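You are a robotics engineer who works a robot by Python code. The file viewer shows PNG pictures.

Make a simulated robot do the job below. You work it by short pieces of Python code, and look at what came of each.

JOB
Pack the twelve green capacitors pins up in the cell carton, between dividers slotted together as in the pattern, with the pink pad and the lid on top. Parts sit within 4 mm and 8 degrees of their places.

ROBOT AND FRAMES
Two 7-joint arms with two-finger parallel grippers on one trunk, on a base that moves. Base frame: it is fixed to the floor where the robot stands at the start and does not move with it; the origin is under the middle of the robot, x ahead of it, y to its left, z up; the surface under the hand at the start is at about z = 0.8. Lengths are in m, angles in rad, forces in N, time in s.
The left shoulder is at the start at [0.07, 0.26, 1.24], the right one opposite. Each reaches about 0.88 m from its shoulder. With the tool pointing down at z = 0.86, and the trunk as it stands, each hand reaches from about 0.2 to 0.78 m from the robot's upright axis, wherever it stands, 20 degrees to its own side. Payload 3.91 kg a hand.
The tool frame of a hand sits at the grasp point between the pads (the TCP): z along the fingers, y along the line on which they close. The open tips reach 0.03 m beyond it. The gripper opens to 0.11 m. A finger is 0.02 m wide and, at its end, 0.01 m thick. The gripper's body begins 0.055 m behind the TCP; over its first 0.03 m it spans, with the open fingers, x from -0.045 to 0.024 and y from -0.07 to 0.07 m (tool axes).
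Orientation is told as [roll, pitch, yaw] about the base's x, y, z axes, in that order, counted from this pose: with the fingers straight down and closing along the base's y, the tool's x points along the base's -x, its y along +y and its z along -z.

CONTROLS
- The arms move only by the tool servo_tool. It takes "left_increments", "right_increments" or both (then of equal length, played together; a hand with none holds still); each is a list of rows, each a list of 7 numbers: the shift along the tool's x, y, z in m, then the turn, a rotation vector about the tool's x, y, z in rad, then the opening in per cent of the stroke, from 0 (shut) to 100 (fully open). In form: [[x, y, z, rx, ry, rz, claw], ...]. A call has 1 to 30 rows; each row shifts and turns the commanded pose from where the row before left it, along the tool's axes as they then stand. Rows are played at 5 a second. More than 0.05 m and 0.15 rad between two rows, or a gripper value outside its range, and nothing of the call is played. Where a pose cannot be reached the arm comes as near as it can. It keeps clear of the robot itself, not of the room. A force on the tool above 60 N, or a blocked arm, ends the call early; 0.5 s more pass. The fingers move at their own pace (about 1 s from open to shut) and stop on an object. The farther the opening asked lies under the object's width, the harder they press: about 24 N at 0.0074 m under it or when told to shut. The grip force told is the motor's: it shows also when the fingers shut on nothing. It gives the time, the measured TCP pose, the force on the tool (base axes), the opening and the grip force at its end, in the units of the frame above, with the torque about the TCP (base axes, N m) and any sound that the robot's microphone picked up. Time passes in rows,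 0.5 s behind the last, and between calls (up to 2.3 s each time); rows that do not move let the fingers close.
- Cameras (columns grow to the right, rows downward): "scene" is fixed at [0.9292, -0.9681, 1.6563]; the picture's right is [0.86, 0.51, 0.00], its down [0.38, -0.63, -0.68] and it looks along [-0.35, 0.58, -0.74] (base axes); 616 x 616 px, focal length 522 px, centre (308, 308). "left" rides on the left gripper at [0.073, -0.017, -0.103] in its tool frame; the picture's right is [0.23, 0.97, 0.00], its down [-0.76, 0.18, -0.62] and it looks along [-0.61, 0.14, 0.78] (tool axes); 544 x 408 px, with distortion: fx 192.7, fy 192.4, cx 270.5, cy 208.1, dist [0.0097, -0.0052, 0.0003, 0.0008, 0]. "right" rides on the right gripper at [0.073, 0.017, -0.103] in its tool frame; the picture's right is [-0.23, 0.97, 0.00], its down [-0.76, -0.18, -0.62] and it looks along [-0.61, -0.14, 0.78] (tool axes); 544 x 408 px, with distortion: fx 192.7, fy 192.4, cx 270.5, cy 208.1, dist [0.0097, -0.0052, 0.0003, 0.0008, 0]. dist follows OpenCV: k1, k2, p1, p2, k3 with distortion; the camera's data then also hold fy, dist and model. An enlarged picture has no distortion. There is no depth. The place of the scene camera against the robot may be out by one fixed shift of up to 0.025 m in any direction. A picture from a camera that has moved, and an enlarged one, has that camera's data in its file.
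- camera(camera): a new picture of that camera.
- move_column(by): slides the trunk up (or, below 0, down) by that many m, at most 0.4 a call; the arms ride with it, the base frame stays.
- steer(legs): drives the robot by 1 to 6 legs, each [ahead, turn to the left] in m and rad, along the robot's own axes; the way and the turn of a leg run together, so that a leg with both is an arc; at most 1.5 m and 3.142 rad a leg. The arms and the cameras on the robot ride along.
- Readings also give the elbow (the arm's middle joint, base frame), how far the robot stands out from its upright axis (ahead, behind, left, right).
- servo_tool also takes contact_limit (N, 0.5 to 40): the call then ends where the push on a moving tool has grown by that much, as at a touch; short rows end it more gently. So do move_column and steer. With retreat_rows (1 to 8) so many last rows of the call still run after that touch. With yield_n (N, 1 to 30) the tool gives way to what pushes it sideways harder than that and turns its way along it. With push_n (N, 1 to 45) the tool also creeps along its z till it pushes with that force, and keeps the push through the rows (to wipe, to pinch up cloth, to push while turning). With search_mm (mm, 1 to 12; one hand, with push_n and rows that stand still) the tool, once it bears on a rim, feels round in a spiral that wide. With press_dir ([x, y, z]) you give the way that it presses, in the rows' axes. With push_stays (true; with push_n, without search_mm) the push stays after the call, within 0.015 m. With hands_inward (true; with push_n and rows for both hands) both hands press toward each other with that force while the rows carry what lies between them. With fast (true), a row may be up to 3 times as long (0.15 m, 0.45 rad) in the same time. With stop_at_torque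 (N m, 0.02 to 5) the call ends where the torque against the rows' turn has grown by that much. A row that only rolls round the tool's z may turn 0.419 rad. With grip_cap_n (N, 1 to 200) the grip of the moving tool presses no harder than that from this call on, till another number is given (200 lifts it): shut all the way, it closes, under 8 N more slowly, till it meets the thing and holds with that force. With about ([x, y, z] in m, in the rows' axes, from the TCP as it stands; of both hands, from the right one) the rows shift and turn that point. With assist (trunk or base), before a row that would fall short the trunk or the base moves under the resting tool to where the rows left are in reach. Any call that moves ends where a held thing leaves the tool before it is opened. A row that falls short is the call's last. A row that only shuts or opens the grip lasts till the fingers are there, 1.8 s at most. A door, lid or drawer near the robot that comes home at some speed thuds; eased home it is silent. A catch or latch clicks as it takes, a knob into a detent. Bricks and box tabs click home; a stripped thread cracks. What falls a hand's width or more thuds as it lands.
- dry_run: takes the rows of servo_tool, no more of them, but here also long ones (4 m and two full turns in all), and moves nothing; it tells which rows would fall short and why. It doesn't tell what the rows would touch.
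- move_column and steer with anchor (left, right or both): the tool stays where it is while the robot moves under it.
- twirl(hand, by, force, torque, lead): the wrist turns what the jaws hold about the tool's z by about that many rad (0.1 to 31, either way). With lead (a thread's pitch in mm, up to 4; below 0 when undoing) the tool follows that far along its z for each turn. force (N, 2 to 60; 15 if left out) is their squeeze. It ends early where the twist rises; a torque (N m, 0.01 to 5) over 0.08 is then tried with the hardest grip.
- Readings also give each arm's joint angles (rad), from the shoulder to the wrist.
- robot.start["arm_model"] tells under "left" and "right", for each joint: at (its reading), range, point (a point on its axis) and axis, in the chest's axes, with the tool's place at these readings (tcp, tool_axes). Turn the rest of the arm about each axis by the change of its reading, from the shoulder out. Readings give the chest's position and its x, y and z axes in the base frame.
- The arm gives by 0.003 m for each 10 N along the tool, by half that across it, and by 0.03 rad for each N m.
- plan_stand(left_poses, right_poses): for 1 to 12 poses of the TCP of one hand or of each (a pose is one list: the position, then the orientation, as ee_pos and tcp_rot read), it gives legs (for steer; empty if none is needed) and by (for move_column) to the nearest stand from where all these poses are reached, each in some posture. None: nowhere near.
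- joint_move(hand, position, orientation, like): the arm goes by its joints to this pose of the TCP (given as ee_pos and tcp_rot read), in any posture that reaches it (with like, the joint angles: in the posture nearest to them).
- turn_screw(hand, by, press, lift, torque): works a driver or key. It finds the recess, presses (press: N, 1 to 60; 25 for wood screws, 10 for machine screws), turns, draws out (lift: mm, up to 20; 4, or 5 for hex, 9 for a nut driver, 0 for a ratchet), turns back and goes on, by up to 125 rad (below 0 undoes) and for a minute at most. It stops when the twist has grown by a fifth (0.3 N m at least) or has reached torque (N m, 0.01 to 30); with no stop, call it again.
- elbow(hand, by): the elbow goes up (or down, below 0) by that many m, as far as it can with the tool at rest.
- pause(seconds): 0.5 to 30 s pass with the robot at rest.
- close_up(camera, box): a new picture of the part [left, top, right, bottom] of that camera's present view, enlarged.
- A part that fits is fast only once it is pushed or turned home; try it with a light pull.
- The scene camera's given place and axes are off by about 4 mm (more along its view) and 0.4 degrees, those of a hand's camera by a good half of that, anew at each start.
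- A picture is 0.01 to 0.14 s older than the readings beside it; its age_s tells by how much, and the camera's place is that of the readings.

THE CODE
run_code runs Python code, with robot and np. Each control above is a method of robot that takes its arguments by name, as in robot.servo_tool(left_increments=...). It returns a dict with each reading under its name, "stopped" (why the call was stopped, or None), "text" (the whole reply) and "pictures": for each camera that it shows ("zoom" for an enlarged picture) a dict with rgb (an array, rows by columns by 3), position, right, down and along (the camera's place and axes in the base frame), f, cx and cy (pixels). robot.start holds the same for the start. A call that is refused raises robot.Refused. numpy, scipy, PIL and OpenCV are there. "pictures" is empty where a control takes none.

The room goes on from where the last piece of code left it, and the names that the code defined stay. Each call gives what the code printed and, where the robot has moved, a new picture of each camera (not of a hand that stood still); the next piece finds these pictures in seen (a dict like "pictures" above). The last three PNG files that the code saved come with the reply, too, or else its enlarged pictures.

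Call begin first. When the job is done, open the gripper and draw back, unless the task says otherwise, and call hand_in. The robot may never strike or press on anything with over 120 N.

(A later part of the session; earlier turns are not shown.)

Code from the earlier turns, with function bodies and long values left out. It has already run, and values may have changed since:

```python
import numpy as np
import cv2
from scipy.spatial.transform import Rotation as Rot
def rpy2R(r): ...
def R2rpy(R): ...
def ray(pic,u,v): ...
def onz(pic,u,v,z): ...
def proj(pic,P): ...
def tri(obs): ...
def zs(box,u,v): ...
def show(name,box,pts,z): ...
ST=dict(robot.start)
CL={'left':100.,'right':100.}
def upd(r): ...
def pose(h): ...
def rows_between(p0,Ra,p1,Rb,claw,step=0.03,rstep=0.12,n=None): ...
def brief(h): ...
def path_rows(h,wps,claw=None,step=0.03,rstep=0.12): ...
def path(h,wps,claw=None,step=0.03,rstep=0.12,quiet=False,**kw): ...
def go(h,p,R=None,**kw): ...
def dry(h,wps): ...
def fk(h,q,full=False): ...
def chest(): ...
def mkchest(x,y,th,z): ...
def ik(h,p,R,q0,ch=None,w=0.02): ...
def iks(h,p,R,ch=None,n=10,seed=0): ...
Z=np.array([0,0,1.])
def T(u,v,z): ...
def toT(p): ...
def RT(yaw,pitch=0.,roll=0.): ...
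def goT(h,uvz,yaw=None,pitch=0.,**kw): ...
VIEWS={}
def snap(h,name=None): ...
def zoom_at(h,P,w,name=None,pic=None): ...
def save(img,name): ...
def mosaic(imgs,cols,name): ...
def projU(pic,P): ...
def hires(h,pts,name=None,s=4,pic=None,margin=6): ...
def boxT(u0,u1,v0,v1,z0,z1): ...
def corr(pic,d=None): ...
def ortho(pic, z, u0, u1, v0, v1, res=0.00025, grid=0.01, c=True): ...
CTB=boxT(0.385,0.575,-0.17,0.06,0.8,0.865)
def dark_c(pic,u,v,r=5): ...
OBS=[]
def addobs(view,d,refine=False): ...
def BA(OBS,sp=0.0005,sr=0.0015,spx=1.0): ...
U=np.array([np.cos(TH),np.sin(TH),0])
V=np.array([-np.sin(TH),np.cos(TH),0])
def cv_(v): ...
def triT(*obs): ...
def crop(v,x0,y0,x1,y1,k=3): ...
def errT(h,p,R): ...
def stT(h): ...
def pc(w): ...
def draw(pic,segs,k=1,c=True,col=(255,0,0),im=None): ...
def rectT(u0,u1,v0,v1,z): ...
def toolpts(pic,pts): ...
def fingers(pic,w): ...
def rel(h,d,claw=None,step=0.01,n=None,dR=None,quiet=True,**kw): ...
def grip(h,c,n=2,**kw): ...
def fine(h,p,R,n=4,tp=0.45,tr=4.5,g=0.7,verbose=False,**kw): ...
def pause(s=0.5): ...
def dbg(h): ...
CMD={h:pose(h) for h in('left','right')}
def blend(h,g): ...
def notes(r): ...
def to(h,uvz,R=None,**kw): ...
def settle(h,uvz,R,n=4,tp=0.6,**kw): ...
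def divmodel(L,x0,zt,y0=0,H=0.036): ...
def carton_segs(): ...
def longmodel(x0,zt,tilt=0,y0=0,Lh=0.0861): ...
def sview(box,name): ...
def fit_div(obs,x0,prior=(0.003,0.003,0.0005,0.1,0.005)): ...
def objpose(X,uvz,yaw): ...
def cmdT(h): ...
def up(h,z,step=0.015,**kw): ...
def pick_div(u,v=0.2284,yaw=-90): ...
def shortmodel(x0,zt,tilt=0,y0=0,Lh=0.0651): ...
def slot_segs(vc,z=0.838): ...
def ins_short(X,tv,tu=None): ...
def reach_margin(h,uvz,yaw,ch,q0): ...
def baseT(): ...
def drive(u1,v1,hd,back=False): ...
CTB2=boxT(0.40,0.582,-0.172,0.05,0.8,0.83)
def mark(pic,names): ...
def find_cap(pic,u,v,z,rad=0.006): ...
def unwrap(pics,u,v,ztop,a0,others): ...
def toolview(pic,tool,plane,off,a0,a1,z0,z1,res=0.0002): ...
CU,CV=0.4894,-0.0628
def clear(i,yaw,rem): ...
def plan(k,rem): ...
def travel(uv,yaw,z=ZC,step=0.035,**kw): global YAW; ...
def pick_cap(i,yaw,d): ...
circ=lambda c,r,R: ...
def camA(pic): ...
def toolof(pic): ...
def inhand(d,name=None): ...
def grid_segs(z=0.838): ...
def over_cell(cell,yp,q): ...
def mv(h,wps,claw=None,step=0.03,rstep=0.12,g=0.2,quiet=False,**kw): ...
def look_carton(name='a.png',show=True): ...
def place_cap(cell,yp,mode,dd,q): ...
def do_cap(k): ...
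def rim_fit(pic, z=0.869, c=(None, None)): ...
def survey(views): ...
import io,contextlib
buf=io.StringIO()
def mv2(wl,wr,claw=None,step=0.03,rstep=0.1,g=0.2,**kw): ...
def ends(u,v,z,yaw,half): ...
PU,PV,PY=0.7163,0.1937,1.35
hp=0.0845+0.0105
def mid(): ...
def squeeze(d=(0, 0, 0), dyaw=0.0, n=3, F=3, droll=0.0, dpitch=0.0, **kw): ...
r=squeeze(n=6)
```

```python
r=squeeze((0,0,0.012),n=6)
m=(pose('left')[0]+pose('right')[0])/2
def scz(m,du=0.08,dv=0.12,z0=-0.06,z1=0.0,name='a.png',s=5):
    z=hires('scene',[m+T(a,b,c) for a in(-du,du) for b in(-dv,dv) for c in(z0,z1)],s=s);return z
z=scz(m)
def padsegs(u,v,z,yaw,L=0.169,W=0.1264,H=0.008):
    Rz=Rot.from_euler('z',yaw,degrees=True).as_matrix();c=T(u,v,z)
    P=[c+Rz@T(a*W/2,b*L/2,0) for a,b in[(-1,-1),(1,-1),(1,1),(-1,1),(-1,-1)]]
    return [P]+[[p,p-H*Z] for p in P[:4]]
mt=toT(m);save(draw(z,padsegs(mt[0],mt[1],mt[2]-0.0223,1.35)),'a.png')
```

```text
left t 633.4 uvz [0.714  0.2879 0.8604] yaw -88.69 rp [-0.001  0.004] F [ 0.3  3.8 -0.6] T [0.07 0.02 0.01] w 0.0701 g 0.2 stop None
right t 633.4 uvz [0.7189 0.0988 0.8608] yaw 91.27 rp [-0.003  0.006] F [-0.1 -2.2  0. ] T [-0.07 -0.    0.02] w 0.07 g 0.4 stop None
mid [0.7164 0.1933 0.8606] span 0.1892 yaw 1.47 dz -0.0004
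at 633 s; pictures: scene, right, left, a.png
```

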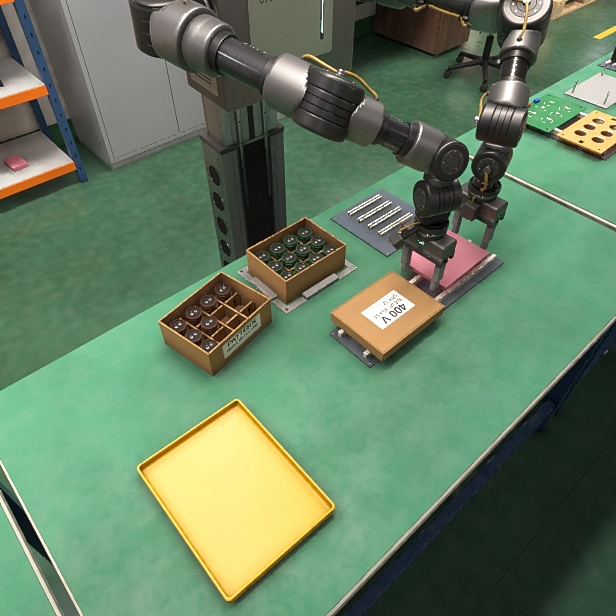

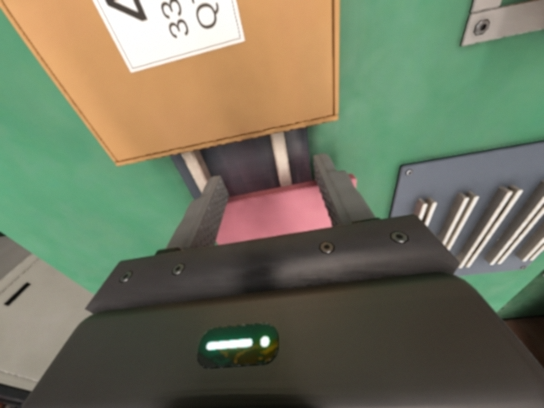

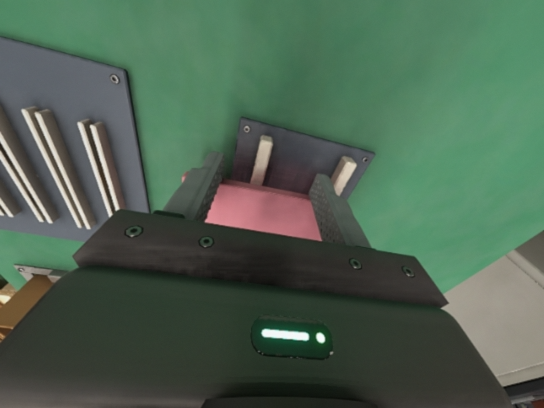

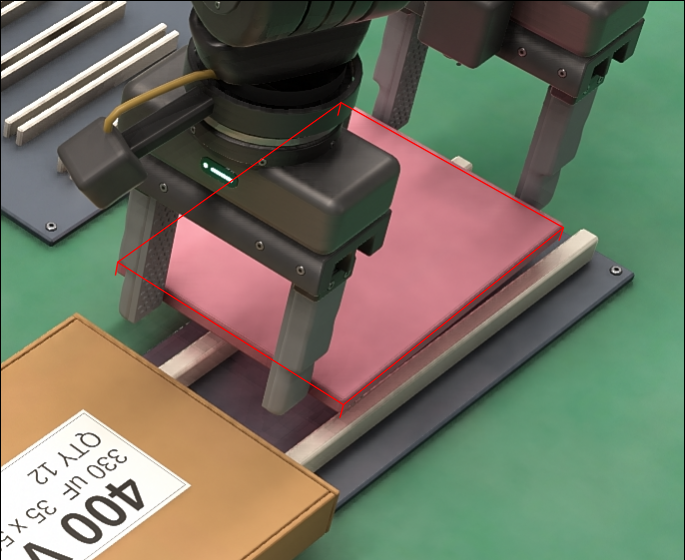

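```python
r=squeeze((0,0,0.0),n=4,F=5)
r=squeeze((0,0,0.048),n=12,F=5)
m=mid();d=np.array([CU-m[0],CV-m[1],0])
rows={}
for h in('left','right'):
    p,R=pose(h);rows[h+'_increments']=rows_between(p,R,p+T(*d),R,CL[h],n=20)
print(robot.dry_run(**rows)['text'])
```

```text
left t 634.3 uvz [0.7146 0.2866 0.8611] yaw -88.69 rp [-0.001  0.006] F [-1.   4.1 -0.4] T [ 0.08 -0.04  0.  ] w 0.0701 g 0.1 stop None
right t 634.3 uvz [0.7189 0.0984 0.8607] yaw 91.27 rp [-0.003  0.007] F [ 0.8 -4.2 -0.9] T [-0.13  0.01 -0.05] w 0.07 g 0.2 stop None
mid [0.7167 0.1925 0.8609] span 0.1883 yaw 1.30 dz 0.0004
left t 637.2 uvz [0.7132 0.2877 0.9097] yaw -88.58 rp [-0.001  0.006] F [0.6 4.7 1. ] T [0.13 0.01 0.03] w 0.0701 g 0.3 stop None
right t 637.2 uvz [0.7188 0.0993 0.9081] yaw 91.39 rp [-0.003  0.007] F [-0.4 -4.7  0.4] T [-0.05  0.    0.03] w 0.07 g 0.7 stop None
mid [0.716  0.1935 0.9089] span 0.1885 yaw 1.70 dz 0.0016
mid [0.716  0.1935 0.9089] span 0.1885 yaw 1.70 dz 0.0016
every row is in reach
at 637 s; pictures: scene, right, left
```

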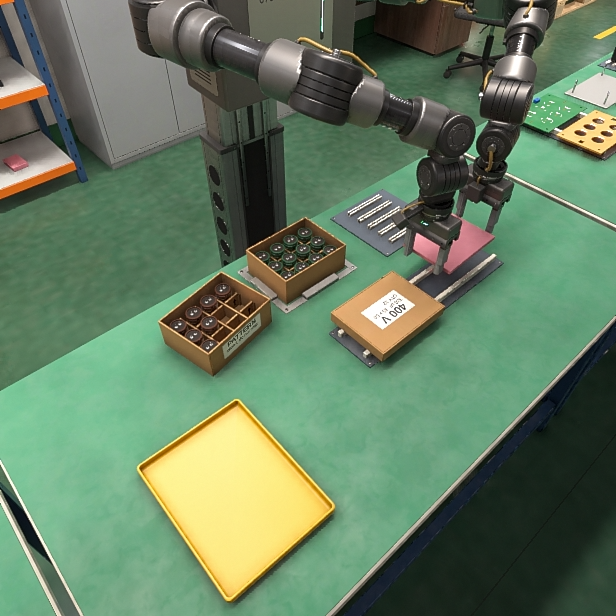

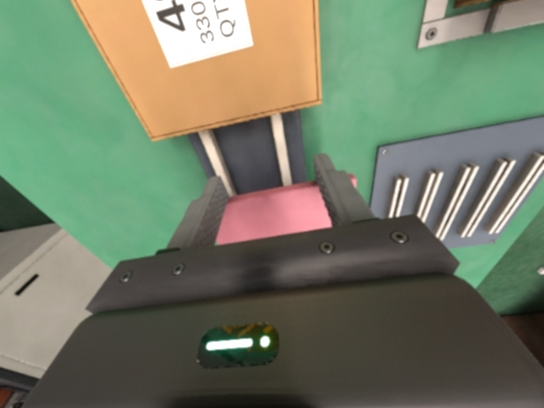

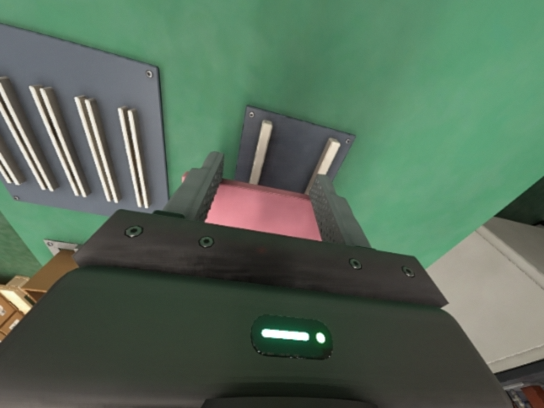

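```python
def carry(tgt,nseg,F=5,step=0.006,dyaw=0.):
    for k in range(nseg):
        m=toT((pose('left')[0]+pose('right')[0])/2);d=(np.array(tgt)-m)/(nseg-k)
        n=int(min(30,max(3,np.ceil(np.linalg.norm(d)/step))))
        r=squeeze(tuple(d),dyaw/nseg,n=n,F=F)
        fl=toT(ST['left_wrist_force'])[1];fr=toT(ST['right_wrist_force'])[1]
        assert not r['bad'] and fl-fr>F*0.8, 'hold weak'
carry((CU,CV,0.910),3,dyaw=-1.5)
m=(pose('left')[0]+pose('right')[0])/2
z=scz(m,z0=-0.08);mt=toT(m);save(draw(z,padsegs(mt[0],mt[1],mt[2]-0.0223,0)+carton_segs()[:2]),'a.png')
```

```text
left t 641.7 uvz [0.6394 0.202  0.9091] yaw -88.64 rp [-0.001  0.006] F [ 0.2  5.1 -1.2] T [0.12 0.08 0.12] w 0.0701 g 0.1 stop None
right t 641.7 uvz [0.6437 0.0133 0.909 ] yaw 91.33 rp [-0.005  0.01 ] F [-1.2 -5.3  0.1] T [-0.12 -0.1   0.07] w 0.07 g 0.1 stop None
mid [0.6415 0.1076 0.9091] span 0.1888 yaw 1.32 dz 0.0001
left t 646.2 uvz [0.5627 0.1178 0.9086] yaw -89.21 rp [-0.002  0.01 ] F [-0.4  4.7  0.1] T [ 0.14 -0.01  0.08] w 0.0701 g 0.5 stop None
right t 646.2 uvz [ 0.5664 -0.072   0.9084] yaw 90.81 rp [0.001 0.005] F [-0.  -5.7  0.5] T [-0.12  0.02 -0.1 ] w 0.07 g 0.2 stop None
mid [0.5646 0.0229 0.9085] span 0.1898 yaw 1.12 dz 0.0002
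left t 650.7 uvz [0.4886 0.0311 0.9116] yaw -89.67 rp [0.003 0.009] F [ 0.4  5.1 -0.3] T [ 0.09 -0.    0.07] w 0.0701 g 0.3 stop None
right t 650.7 uvz [ 0.4904 -0.159   0.9086] yaw 90.47 rp [0.    0.003] F [ 0.1 -4.1  0. ] T [-0.08 -0.02 -0.03] w 0.07 g 0.3 stop None
mid [ 0.4895 -0.064   0.9101] span 0.1902 yaw 0.56 dz 0.0030
at 651 s; pictures: scene, right, left, a.png
```

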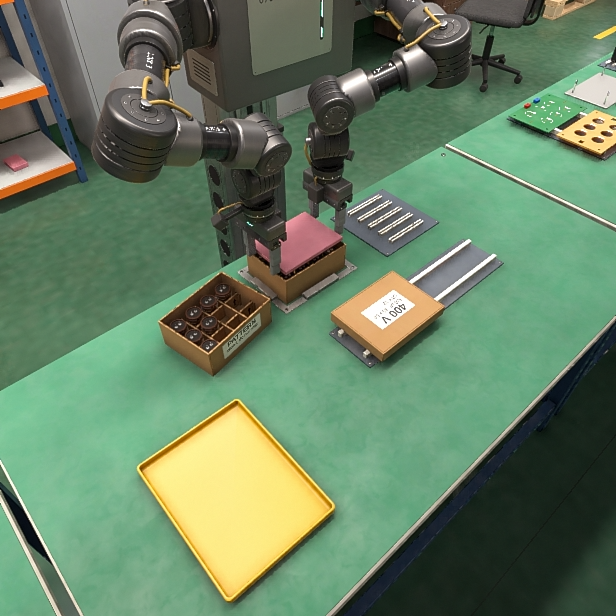

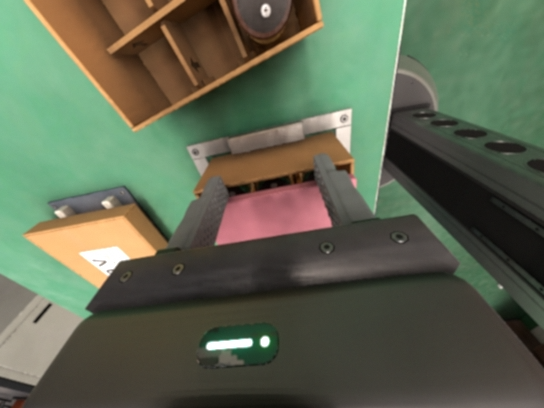

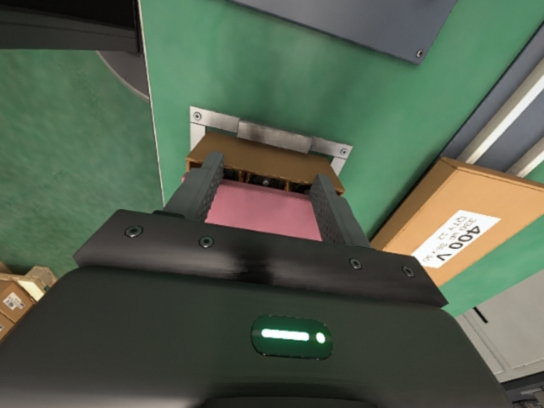

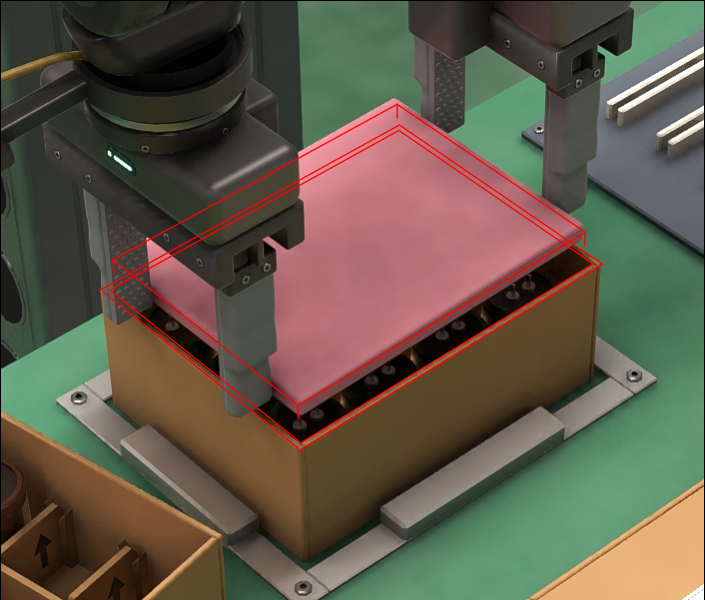

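```python
r=squeeze((0,0.0008,-0.007),dyaw=-0.5,droll=-0.8,n=6,F=4)
m=(pose('left')[0]+pose('right')[0])/2;mt=toT(m)
def endviews(segs,zlo=0.86,zhi=0.885):
    ims=[]
    for h,s in(('left',1),('right',-1)):
        a=hires(h,boxT(CU-0.078,CU+0.078,CV+s*0.07,CV+s*0.1,zlo,zhi),s=5,margin=3);VIEWS['end_'+h]=a;ims.append(draw(a,segs))
    return ims
segs=padsegs(mt[0],mt[1],mt[2]-0.0223,0)+carton_segs()[:2]
mosaic(endviews(segs),1,'a.png')
z=scz(m,z0=-0.06,z1=-0.01,s=6);save(draw(z,segs),'b.png')
```

```text
left t 652.3 uvz [0.4889 0.033  0.9023] yaw -90.41 rp [ 0.003 -0.005] F [1.3 4.9 0.2] T [0.14 0.05 0.11] w 0.0701 g 0.1 stop None
right t 652.3 uvz [ 0.4898 -0.1568  0.9016] yaw 89.67 rp [0.    0.013] F [-1.4 -3.7 -0.8] T [-0.06 -0.03 -0.04] w 0.0701 g 0.7 stop None
mid [ 0.4894 -0.0619  0.902 ] span 0.1898 yaw 0.27 dz 0.0007
at 652 s; pictures: scene, right, left, a.png, b.png
```

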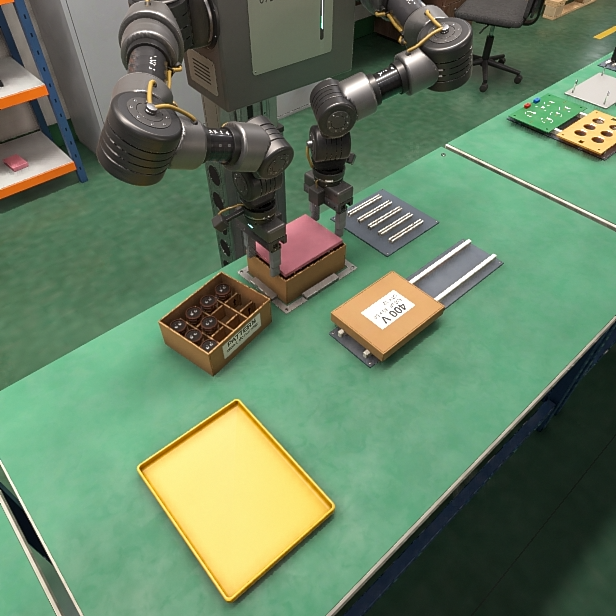

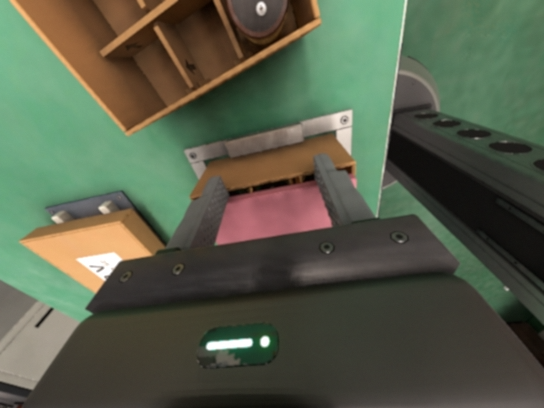

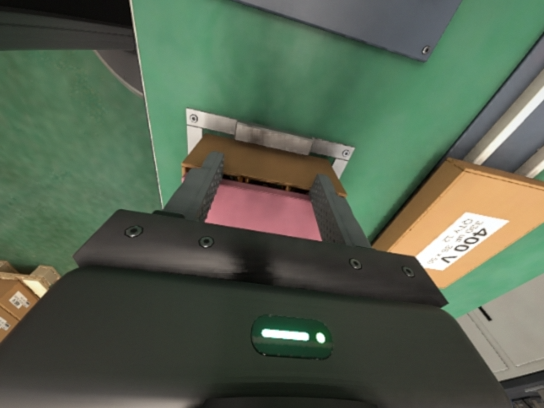

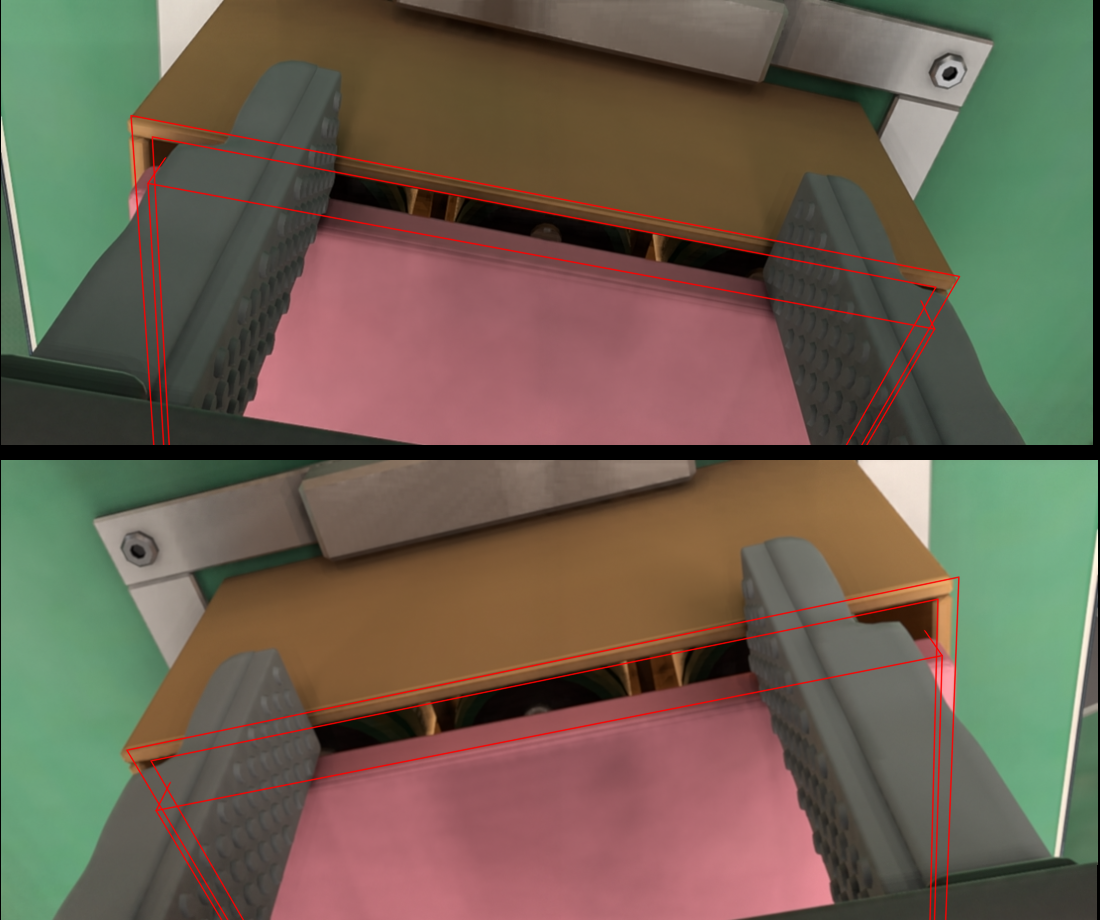

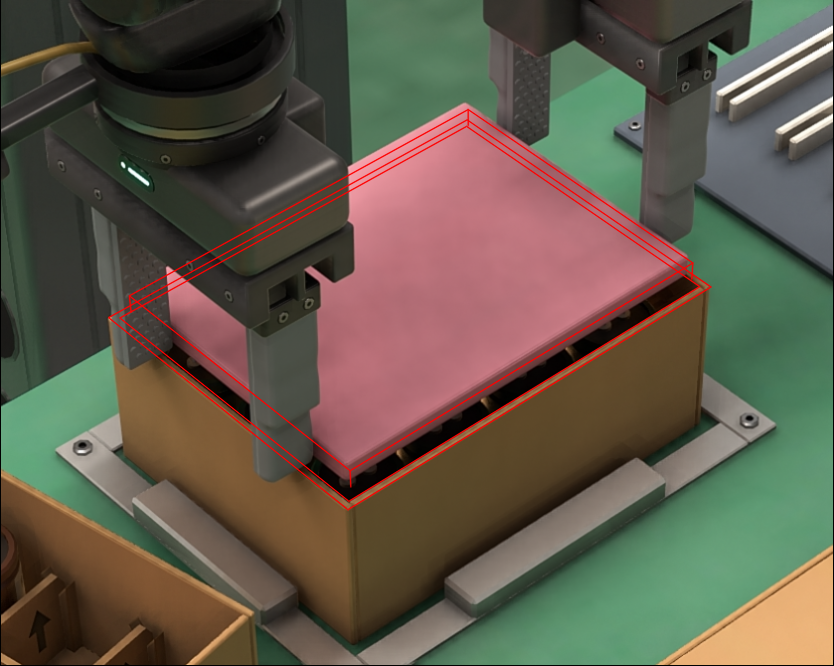

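```python
r=squeeze((0.0018,-0.0009,-0.002),n=4,F=3)
m=(pose('left')[0]+pose('right')[0])/2;mt=toT(m)
segs=padsegs(CU,CV,mt[2]-0.0223,0)+carton_segs()[:2]
mosaic(endviews(segs),1,'a.png')
z=scz(m,z0=-0.06,z1=-0.01,s=6);save(draw(z,segs),'b.png')
```

```text
left t 653.4 uvz [0.4897 0.0316 0.9008] yaw -90.47 rp [ 0.005 -0.008] F [0.9 5.5 2.2] T [0.14 0.06 0.04] w 0.0701 g 0.1 stop None
right t 653.4 uvz [ 0.4889 -0.1577  0.9011] yaw 89.78 rp [-0.001  0.011] F [-0.9 -2.8  0.5] T [-0.06  0.   -0.02] w 0.07 g 0.0 stop None
mid [ 0.4893 -0.0631  0.901 ] span 0.1893 yaw -0.22 dz -0.0003
at 653 s; pictures: scene, a.png, b.png
```

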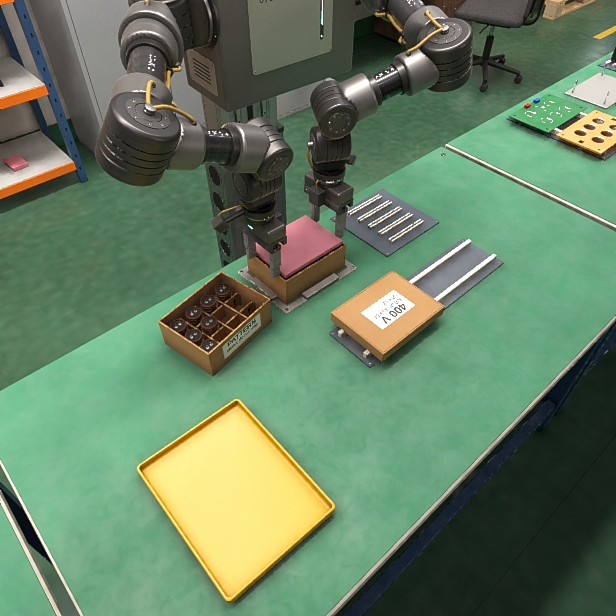

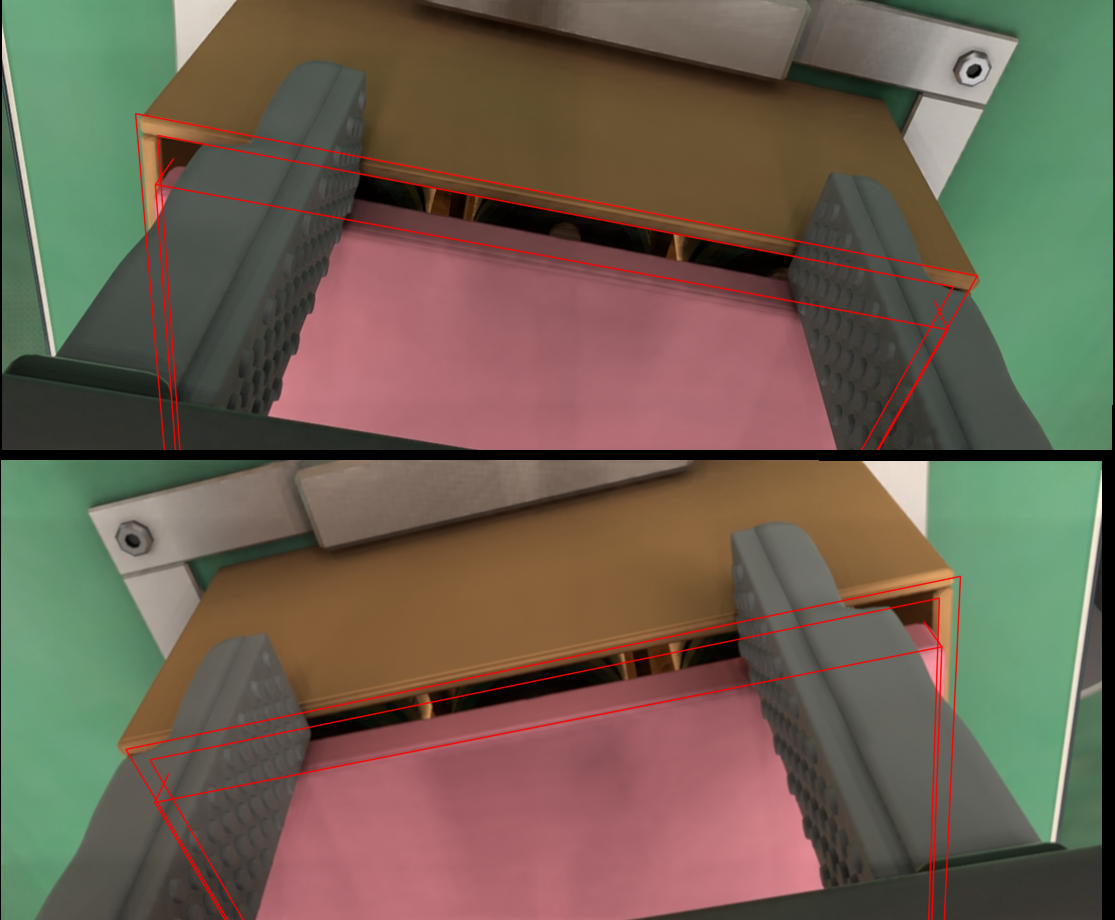

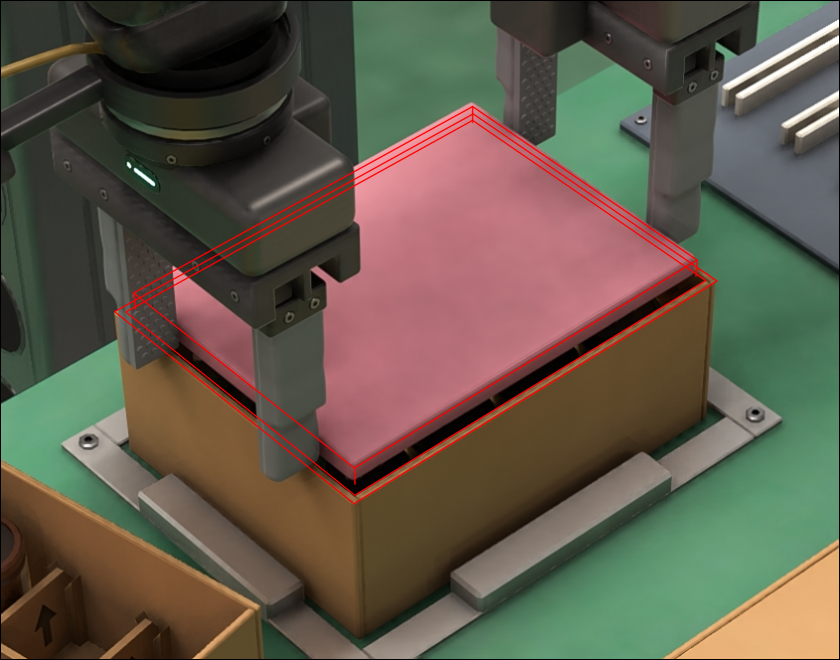

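```python
def apart(dv,dz,n=3):
    rows={}
    for h,s in(('left',1),('right',-1)):
        p,R=pose(h);rows[h+'_increments']=rows_between(p,R,p+T(0,s*dv,dz),R,CL[h],n=n)
    r=upd(robot.servo_tool(**rows));notes(r)
    for h in('left','right'): CMD[h]=pose(h);stT(h)
    return r
apart(0.007,0.001,3)
apart(0.003,0.04,4)
z=hires('scene',boxT(CU-0.08,CU+0.08,CV-0.1,CV+0.1,0.82,0.88),s=6);save(z['rgb'],'b.png')
```

```text
left t 654.5 uvz [0.4898 0.0357 0.9025] yaw -90.58 rp [ 0.004 -0.012] F [-0.3 -0.1 -1.1] T [ 0.01  0.03 -0.03] w 0.07 g 0.1 stop None
right t 654.5 uvz [ 0.4903 -0.1618  0.9018] yaw 89.67 rp [0.001 0.009] F [-0.4 -0.4  0.6] T [-0.05  0.03  0.  ] w 0.07 g 0.1 stop None
left t 655.7 uvz [0.4902 0.0407 0.9406] yaw -90.58 rp [ 0.004 -0.012] F [0.6 0.1 1.6] T [ 0.02 -0.02  0.01] w 0.07 g 0.1 stop None
right t 655.7 uvz [ 0.4891 -0.1667  0.9421] yaw 89.67 rp [-0.001  0.009] F [0.2 0.4 0.9] T [ 0.   -0.01  0.01] w 0.07 g 0.0 stop None
at 656 s; pictures: scene, right, left, b.png
```

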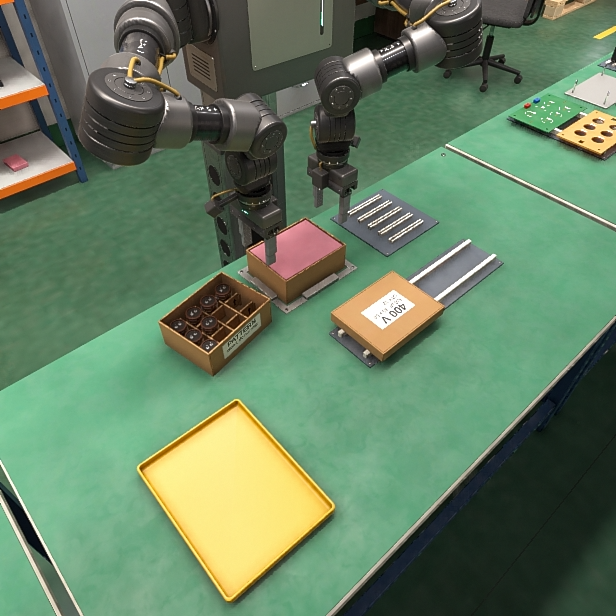

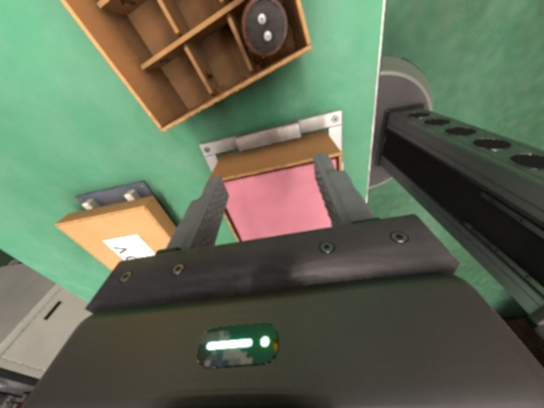

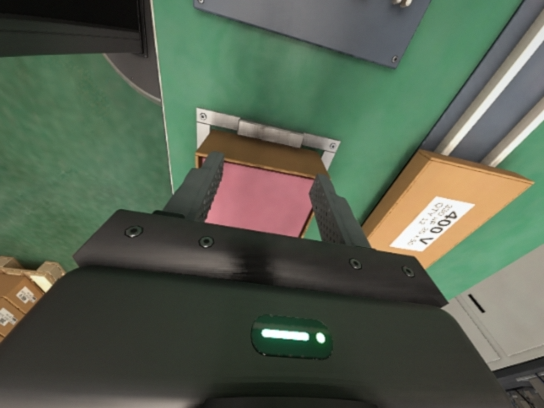

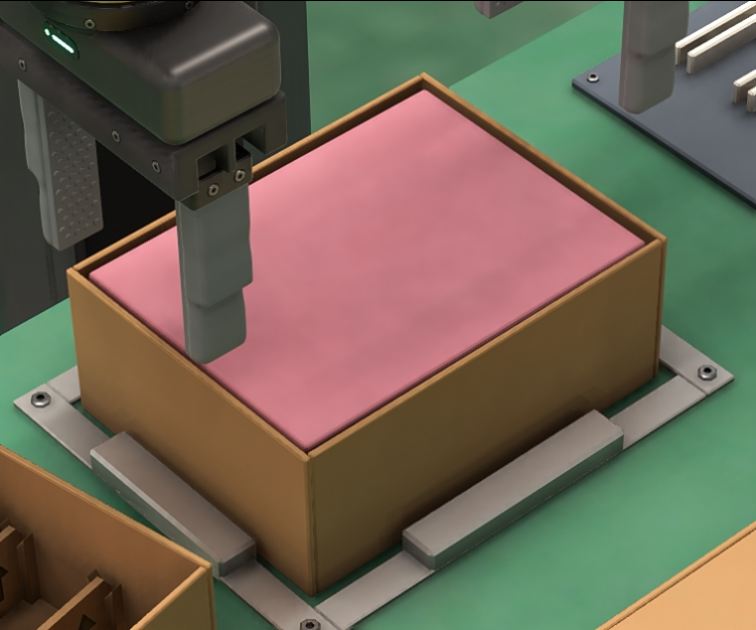

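```python
mv2(((0.49,-0.05,0.98),RT(-90)),((0.52,-0.27,0.98),RT(90)),claw=100,step=0.02);pause()
a=hires('left',CTB2+CTB,'k1',s=3)
mv2(((0.52,0.15,0.98),RT(-90)),((0.49,-0.075,0.98),RT(90)),step=0.02);pause()
b=hires('right',CTB2+CTB,'k2',s=3)
save(ortho(a,0.868,0.41,0.575,-0.165,0.045,res=0.00022),'a.png');save(ortho(b,0.868,0.41,0.575,-0.165,0.045,res=0.00022),'b.png')
```

```text
left t 658.2 uvz [ 0.4897 -0.048   0.9819] yaw -90.01 rp [-0.003 -0.007] F [ 0.5 -0.7  0.5] T [-0.   -0.03 -0.03] w 0.1101 g 0.0 stop None
right t 658.2 uvz [ 0.5201 -0.2685  0.9794] yaw 90.13 rp [0.002 0.007] F [ 0.   0.  -0.2] T [ 0.01 -0.01 -0.03] w 0.11 g 0.0 stop None
left t 661.5 uvz [0.5183 0.1489 0.9818] yaw -90.07 rp [-0.004 -0.009] F [-0.1  0.7 -0.4] T [ 0.04  0.01 -0.03] w 0.1101 g 0.1 stop None
right t 661.5 uvz [ 0.4901 -0.0738  0.9788] yaw 90.13 rp [0.002 0.007] F [ 0.1 -0.2 -0.8] T [0.   0.03 0.02] w 0.11 g 0.1 stop None
at 662 s; pictures: scene, right, left, a.png, b.png
```

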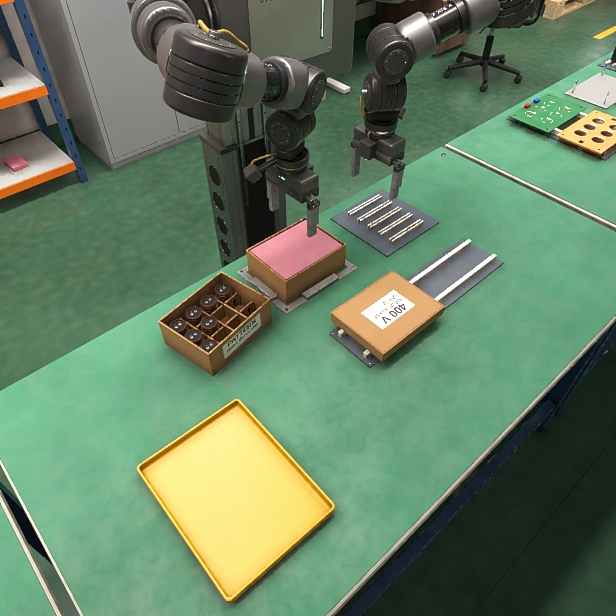

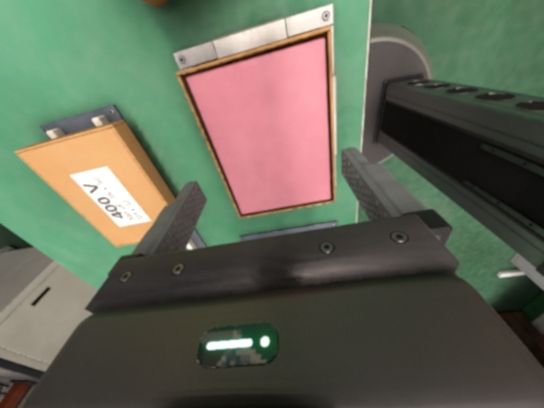

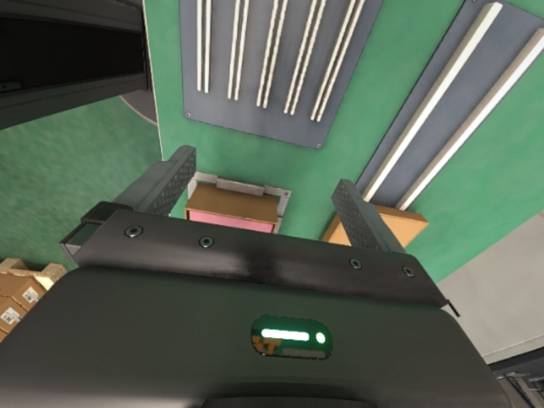

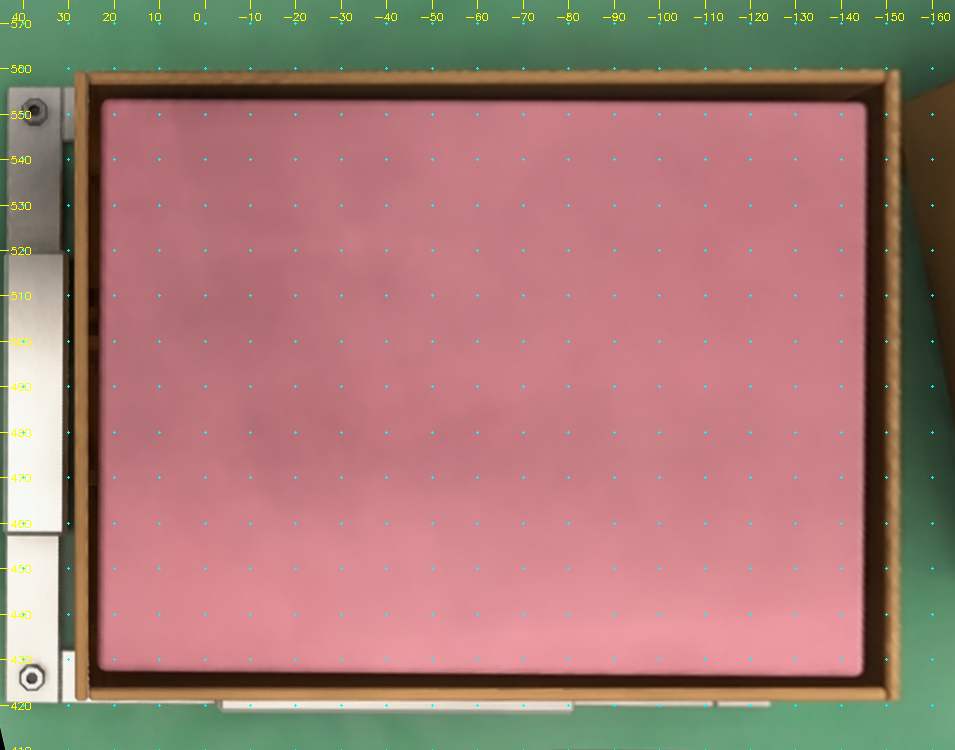

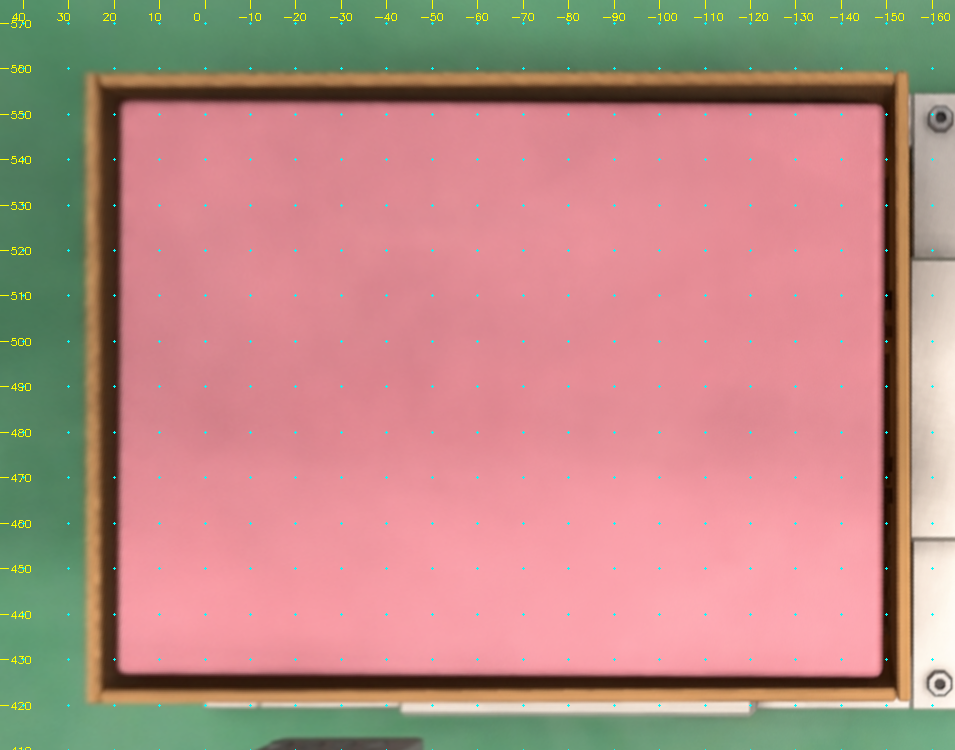

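```python
CU,CV=0.4900,-0.0633
LU,LV,LY=0.7419,-0.0316,-0.2
hl=0.094+0.010
mv2(*ends(LU,LV,0.96,LY,hl+0.006),claw=pc(0.046),step=0.02)
mv2(*ends(LU,LV,0.89,LY,hl+0.006),step=0.015)
mv2(*ends(LU,LV,0.885,LY,hl+0.006),step=0.015,g=0.35)
r=mv2(*ends(LU,LV,0.8555,LY,hl+0.005),step=0.004,contact_limit=4);assert not r['bad']
r=mv2(*ends(LU,LV,0.8555,LY,hl+0.0015),step=0.002,contact_limit=4)
mid()
r=squeeze(n=8,F=5)
def lidviews(c,segs,zlo,zhi,name='end_'):
    ims=[]
    for h,s in(('left',1),('right',-1)):
        a=hires(h,boxT(c[0]-0.082,c[0]+0.082,c[1]+s*0.08,c[1]+s*0.1,zlo,zhi),s=5,margin=3);VIEWS[name+h]=a;ims.append(draw(a,segs))
    return ims
def lidsegs(u,v,z,yaw):
    s=padsegs(u,v,z,yaw,0.188,0.1467,0.025);return s+[[p-0.025*Z for p in s[0]]]
mosaic(lidviews((LU,LV),lidsegs(LU,LV,0.8445,LY),0.815,0.85,'lid0_'),1,'a.png')
```

```text
left t 665.4 uvz [0.7422 0.0766 0.9598] yaw -90.13 rp [-0.008 -0.004] F [1.1 0.1 0.3] T [-0.04  0.02 -0.01] w 0.0464 g 0.1 stop None
right t 665.4 uvz [ 0.7418 -0.1401  0.9595] yaw 90.01 rp [-0.002  0.001] F [-0.7 -0.   0.7] T [ 0.02 -0.   -0.02] w 0.0461 g 0.1 stop None
left t 667.5 uvz [0.7429 0.0777 0.8899] yaw -90.13 rp [-0.008 -0.004] F [-0.5 -0.1  0.2] T [-0.03  0.01 -0.01] w 0.0464 g 0.1 stop None
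right t 667.5 uvz [ 0.7422 -0.1405  0.8894] yaw 90.01 rp [-0.002  0.001] F [0.9 0.3 0.5] T [-0.03  0.02  0.  ] w 0.0461 g 0.0 stop None
left t 668.1 uvz [0.7418 0.0786 0.8837] yaw -90.13 rp [-0.008 -0.004] F [-0.2  0.2 -0.5] T [-0.01 -0.01 -0.01] w 0.0464 g 0.1 stop None
right t 668.1 uvz [ 0.7431 -0.1412  0.8856] yaw 90.01 rp [-0.002  0.001] F [ 1.2  0.6 -0.6] T [-0.03 -0.02  0.  ] w 0.0461 g 0.0 stop None
left t 670.3 uvz [0.7401 0.0773 0.8549] yaw -90.18 rp [-0.002  0.003] F [ 0.5 -0.   0.8] T [0. 0. 0.] w 0.0464 g 0.1 stop None
right t 670.3 uvz [ 0.7434 -0.1406  0.855 ] yaw 90.01 rp [-0.002  0.001] F [ 0.6 -0.3 -0.1] T [ 0.01  0.01 -0.01] w 0.0461 g 0.1 stop None
left t 671.2 uvz [0.7425 0.074  0.8546] yaw -90.18 rp [-0.002  0.003] F [ 0.1 -0.2 -0.6] T [0.02 0.02 0.01] w 0.0464 g 0.0 stop None
right t 671.2 uvz [ 0.7406 -0.1378  0.8551] yaw 90.01 rp [-0.002  0.001] F [0.4 0.8 0.9] T [ 0.01  0.03 -0.01] w 0.0461 g 0.0 stop None
mid [ 0.7415 -0.0319  0.8548] span 0.2118 yaw -0.52 dz -0.0005
left t 673.0 uvz [0.7415 0.0733 0.8557] yaw -90.13 rp [-0.001  0.006] F [-1.4  5.1  0.9] T [ 0.1   0.02 -0.08] w 0.0466 g 0.7 stop None
right t 673.0 uvz [ 0.7417 -0.1357  0.8558] yaw 89.73 rp [-0.002  0.006] F [ 1.5 -5.   0.4] T [-0.06  0.   -0.03] w 0.046 g 0.8 stop None
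mid [ 0.7416 -0.0312  0.8558] span 0.2090 yaw 0.07 dz -0.0001
at 673 s; pictures: scene, right, left, a.png
```

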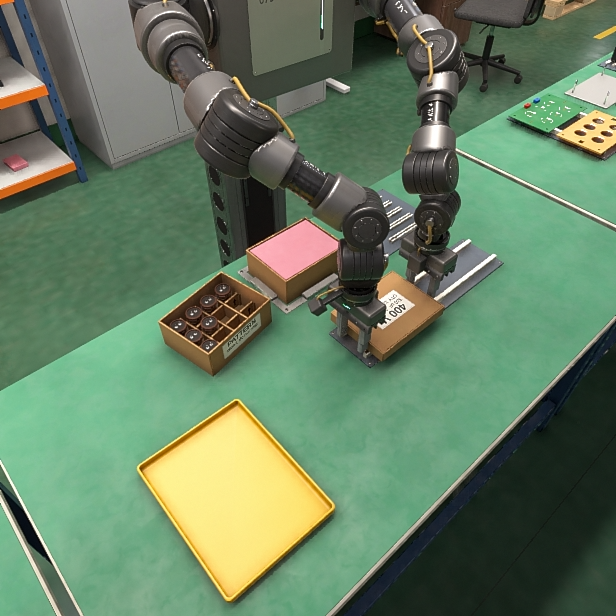

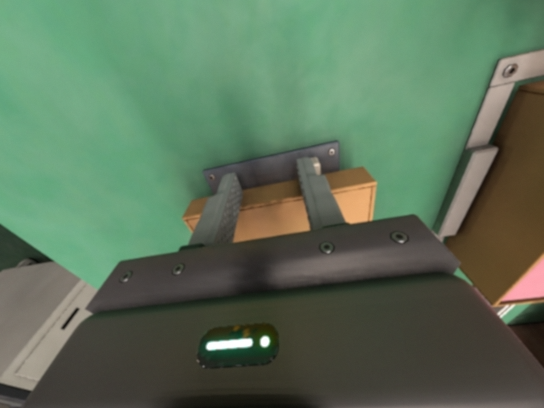

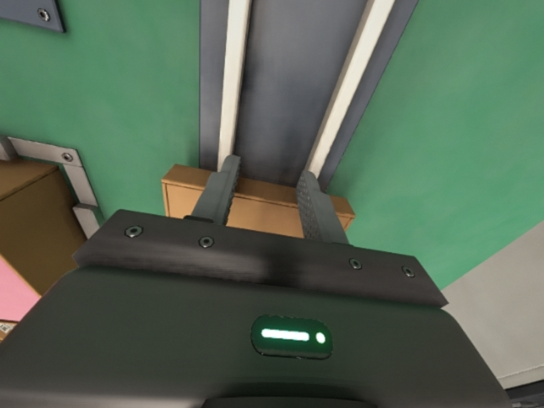

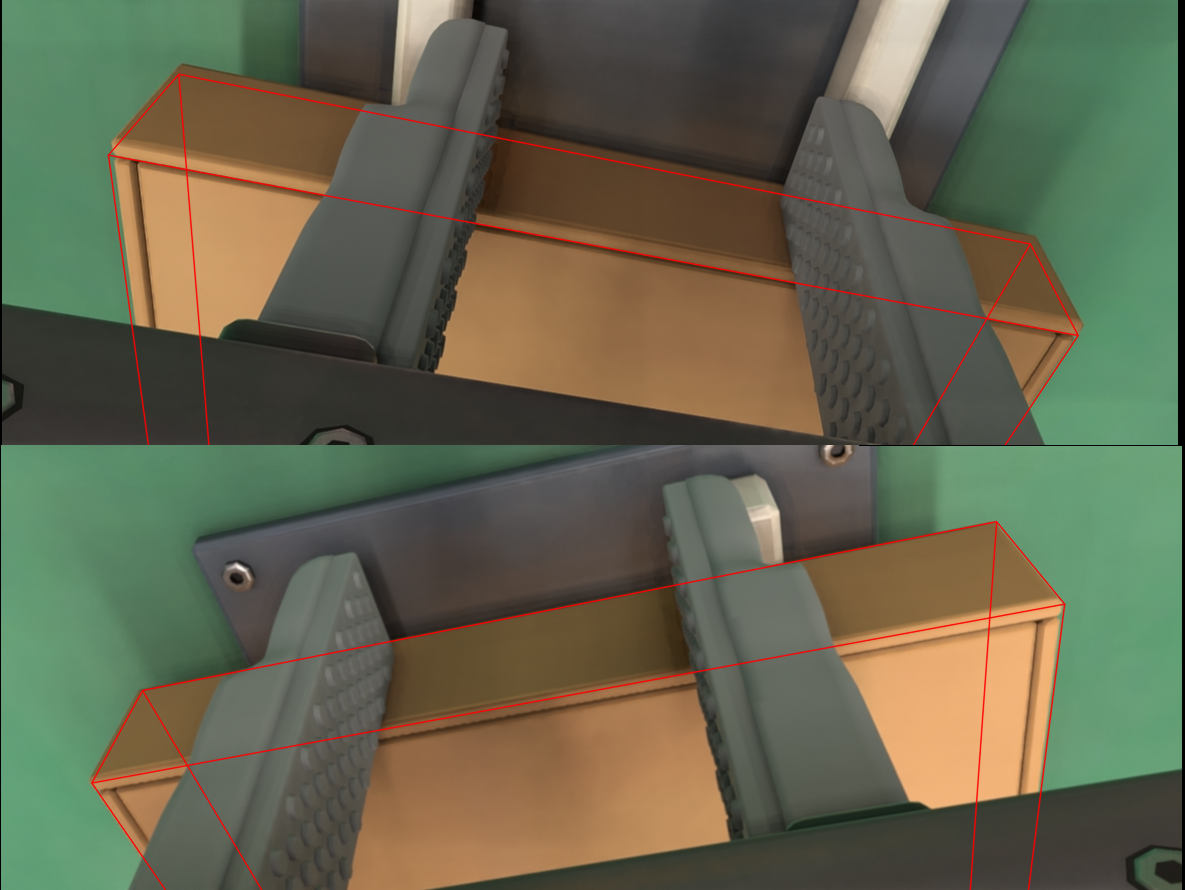

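```python
r=squeeze((0,0,0.010),n=5,F=6)
m=mid()
ims=lidviews((LU,LV),lidsegs(m[0],m[1],m[2]-0.0113,LY),0.825,0.86,'lid1_');mosaic([cv2.resize(i,None,fx=0.7,fy=0.7) for i in ims],1,'a.png')
```

```text
left t 674.5 uvz [0.7421 0.0733 0.8656] yaw -90.13 rp [-0.001  0.008] F [0.1 4.  0.1] T [ 0.06  0.04 -0.04] w 0.0466 g 0.8 stop None
right t 674.5 uvz [ 0.7419 -0.1367  0.8645] yaw 89.84 rp [0.001 0.006] F [ 0.2 -6.1 -0.9] T [-0.08 -0.05  0.  ] w 0.046 g 0.1 stop None
mid [ 0.742  -0.0317  0.8651] span 0.2100 yaw -0.04 dz 0.0011
mid [ 0.742  -0.0317  0.8651] span 0.2100 yaw -0.04 dz 0.0011
at 675 s; pictures: scene, right, left, a.png
```

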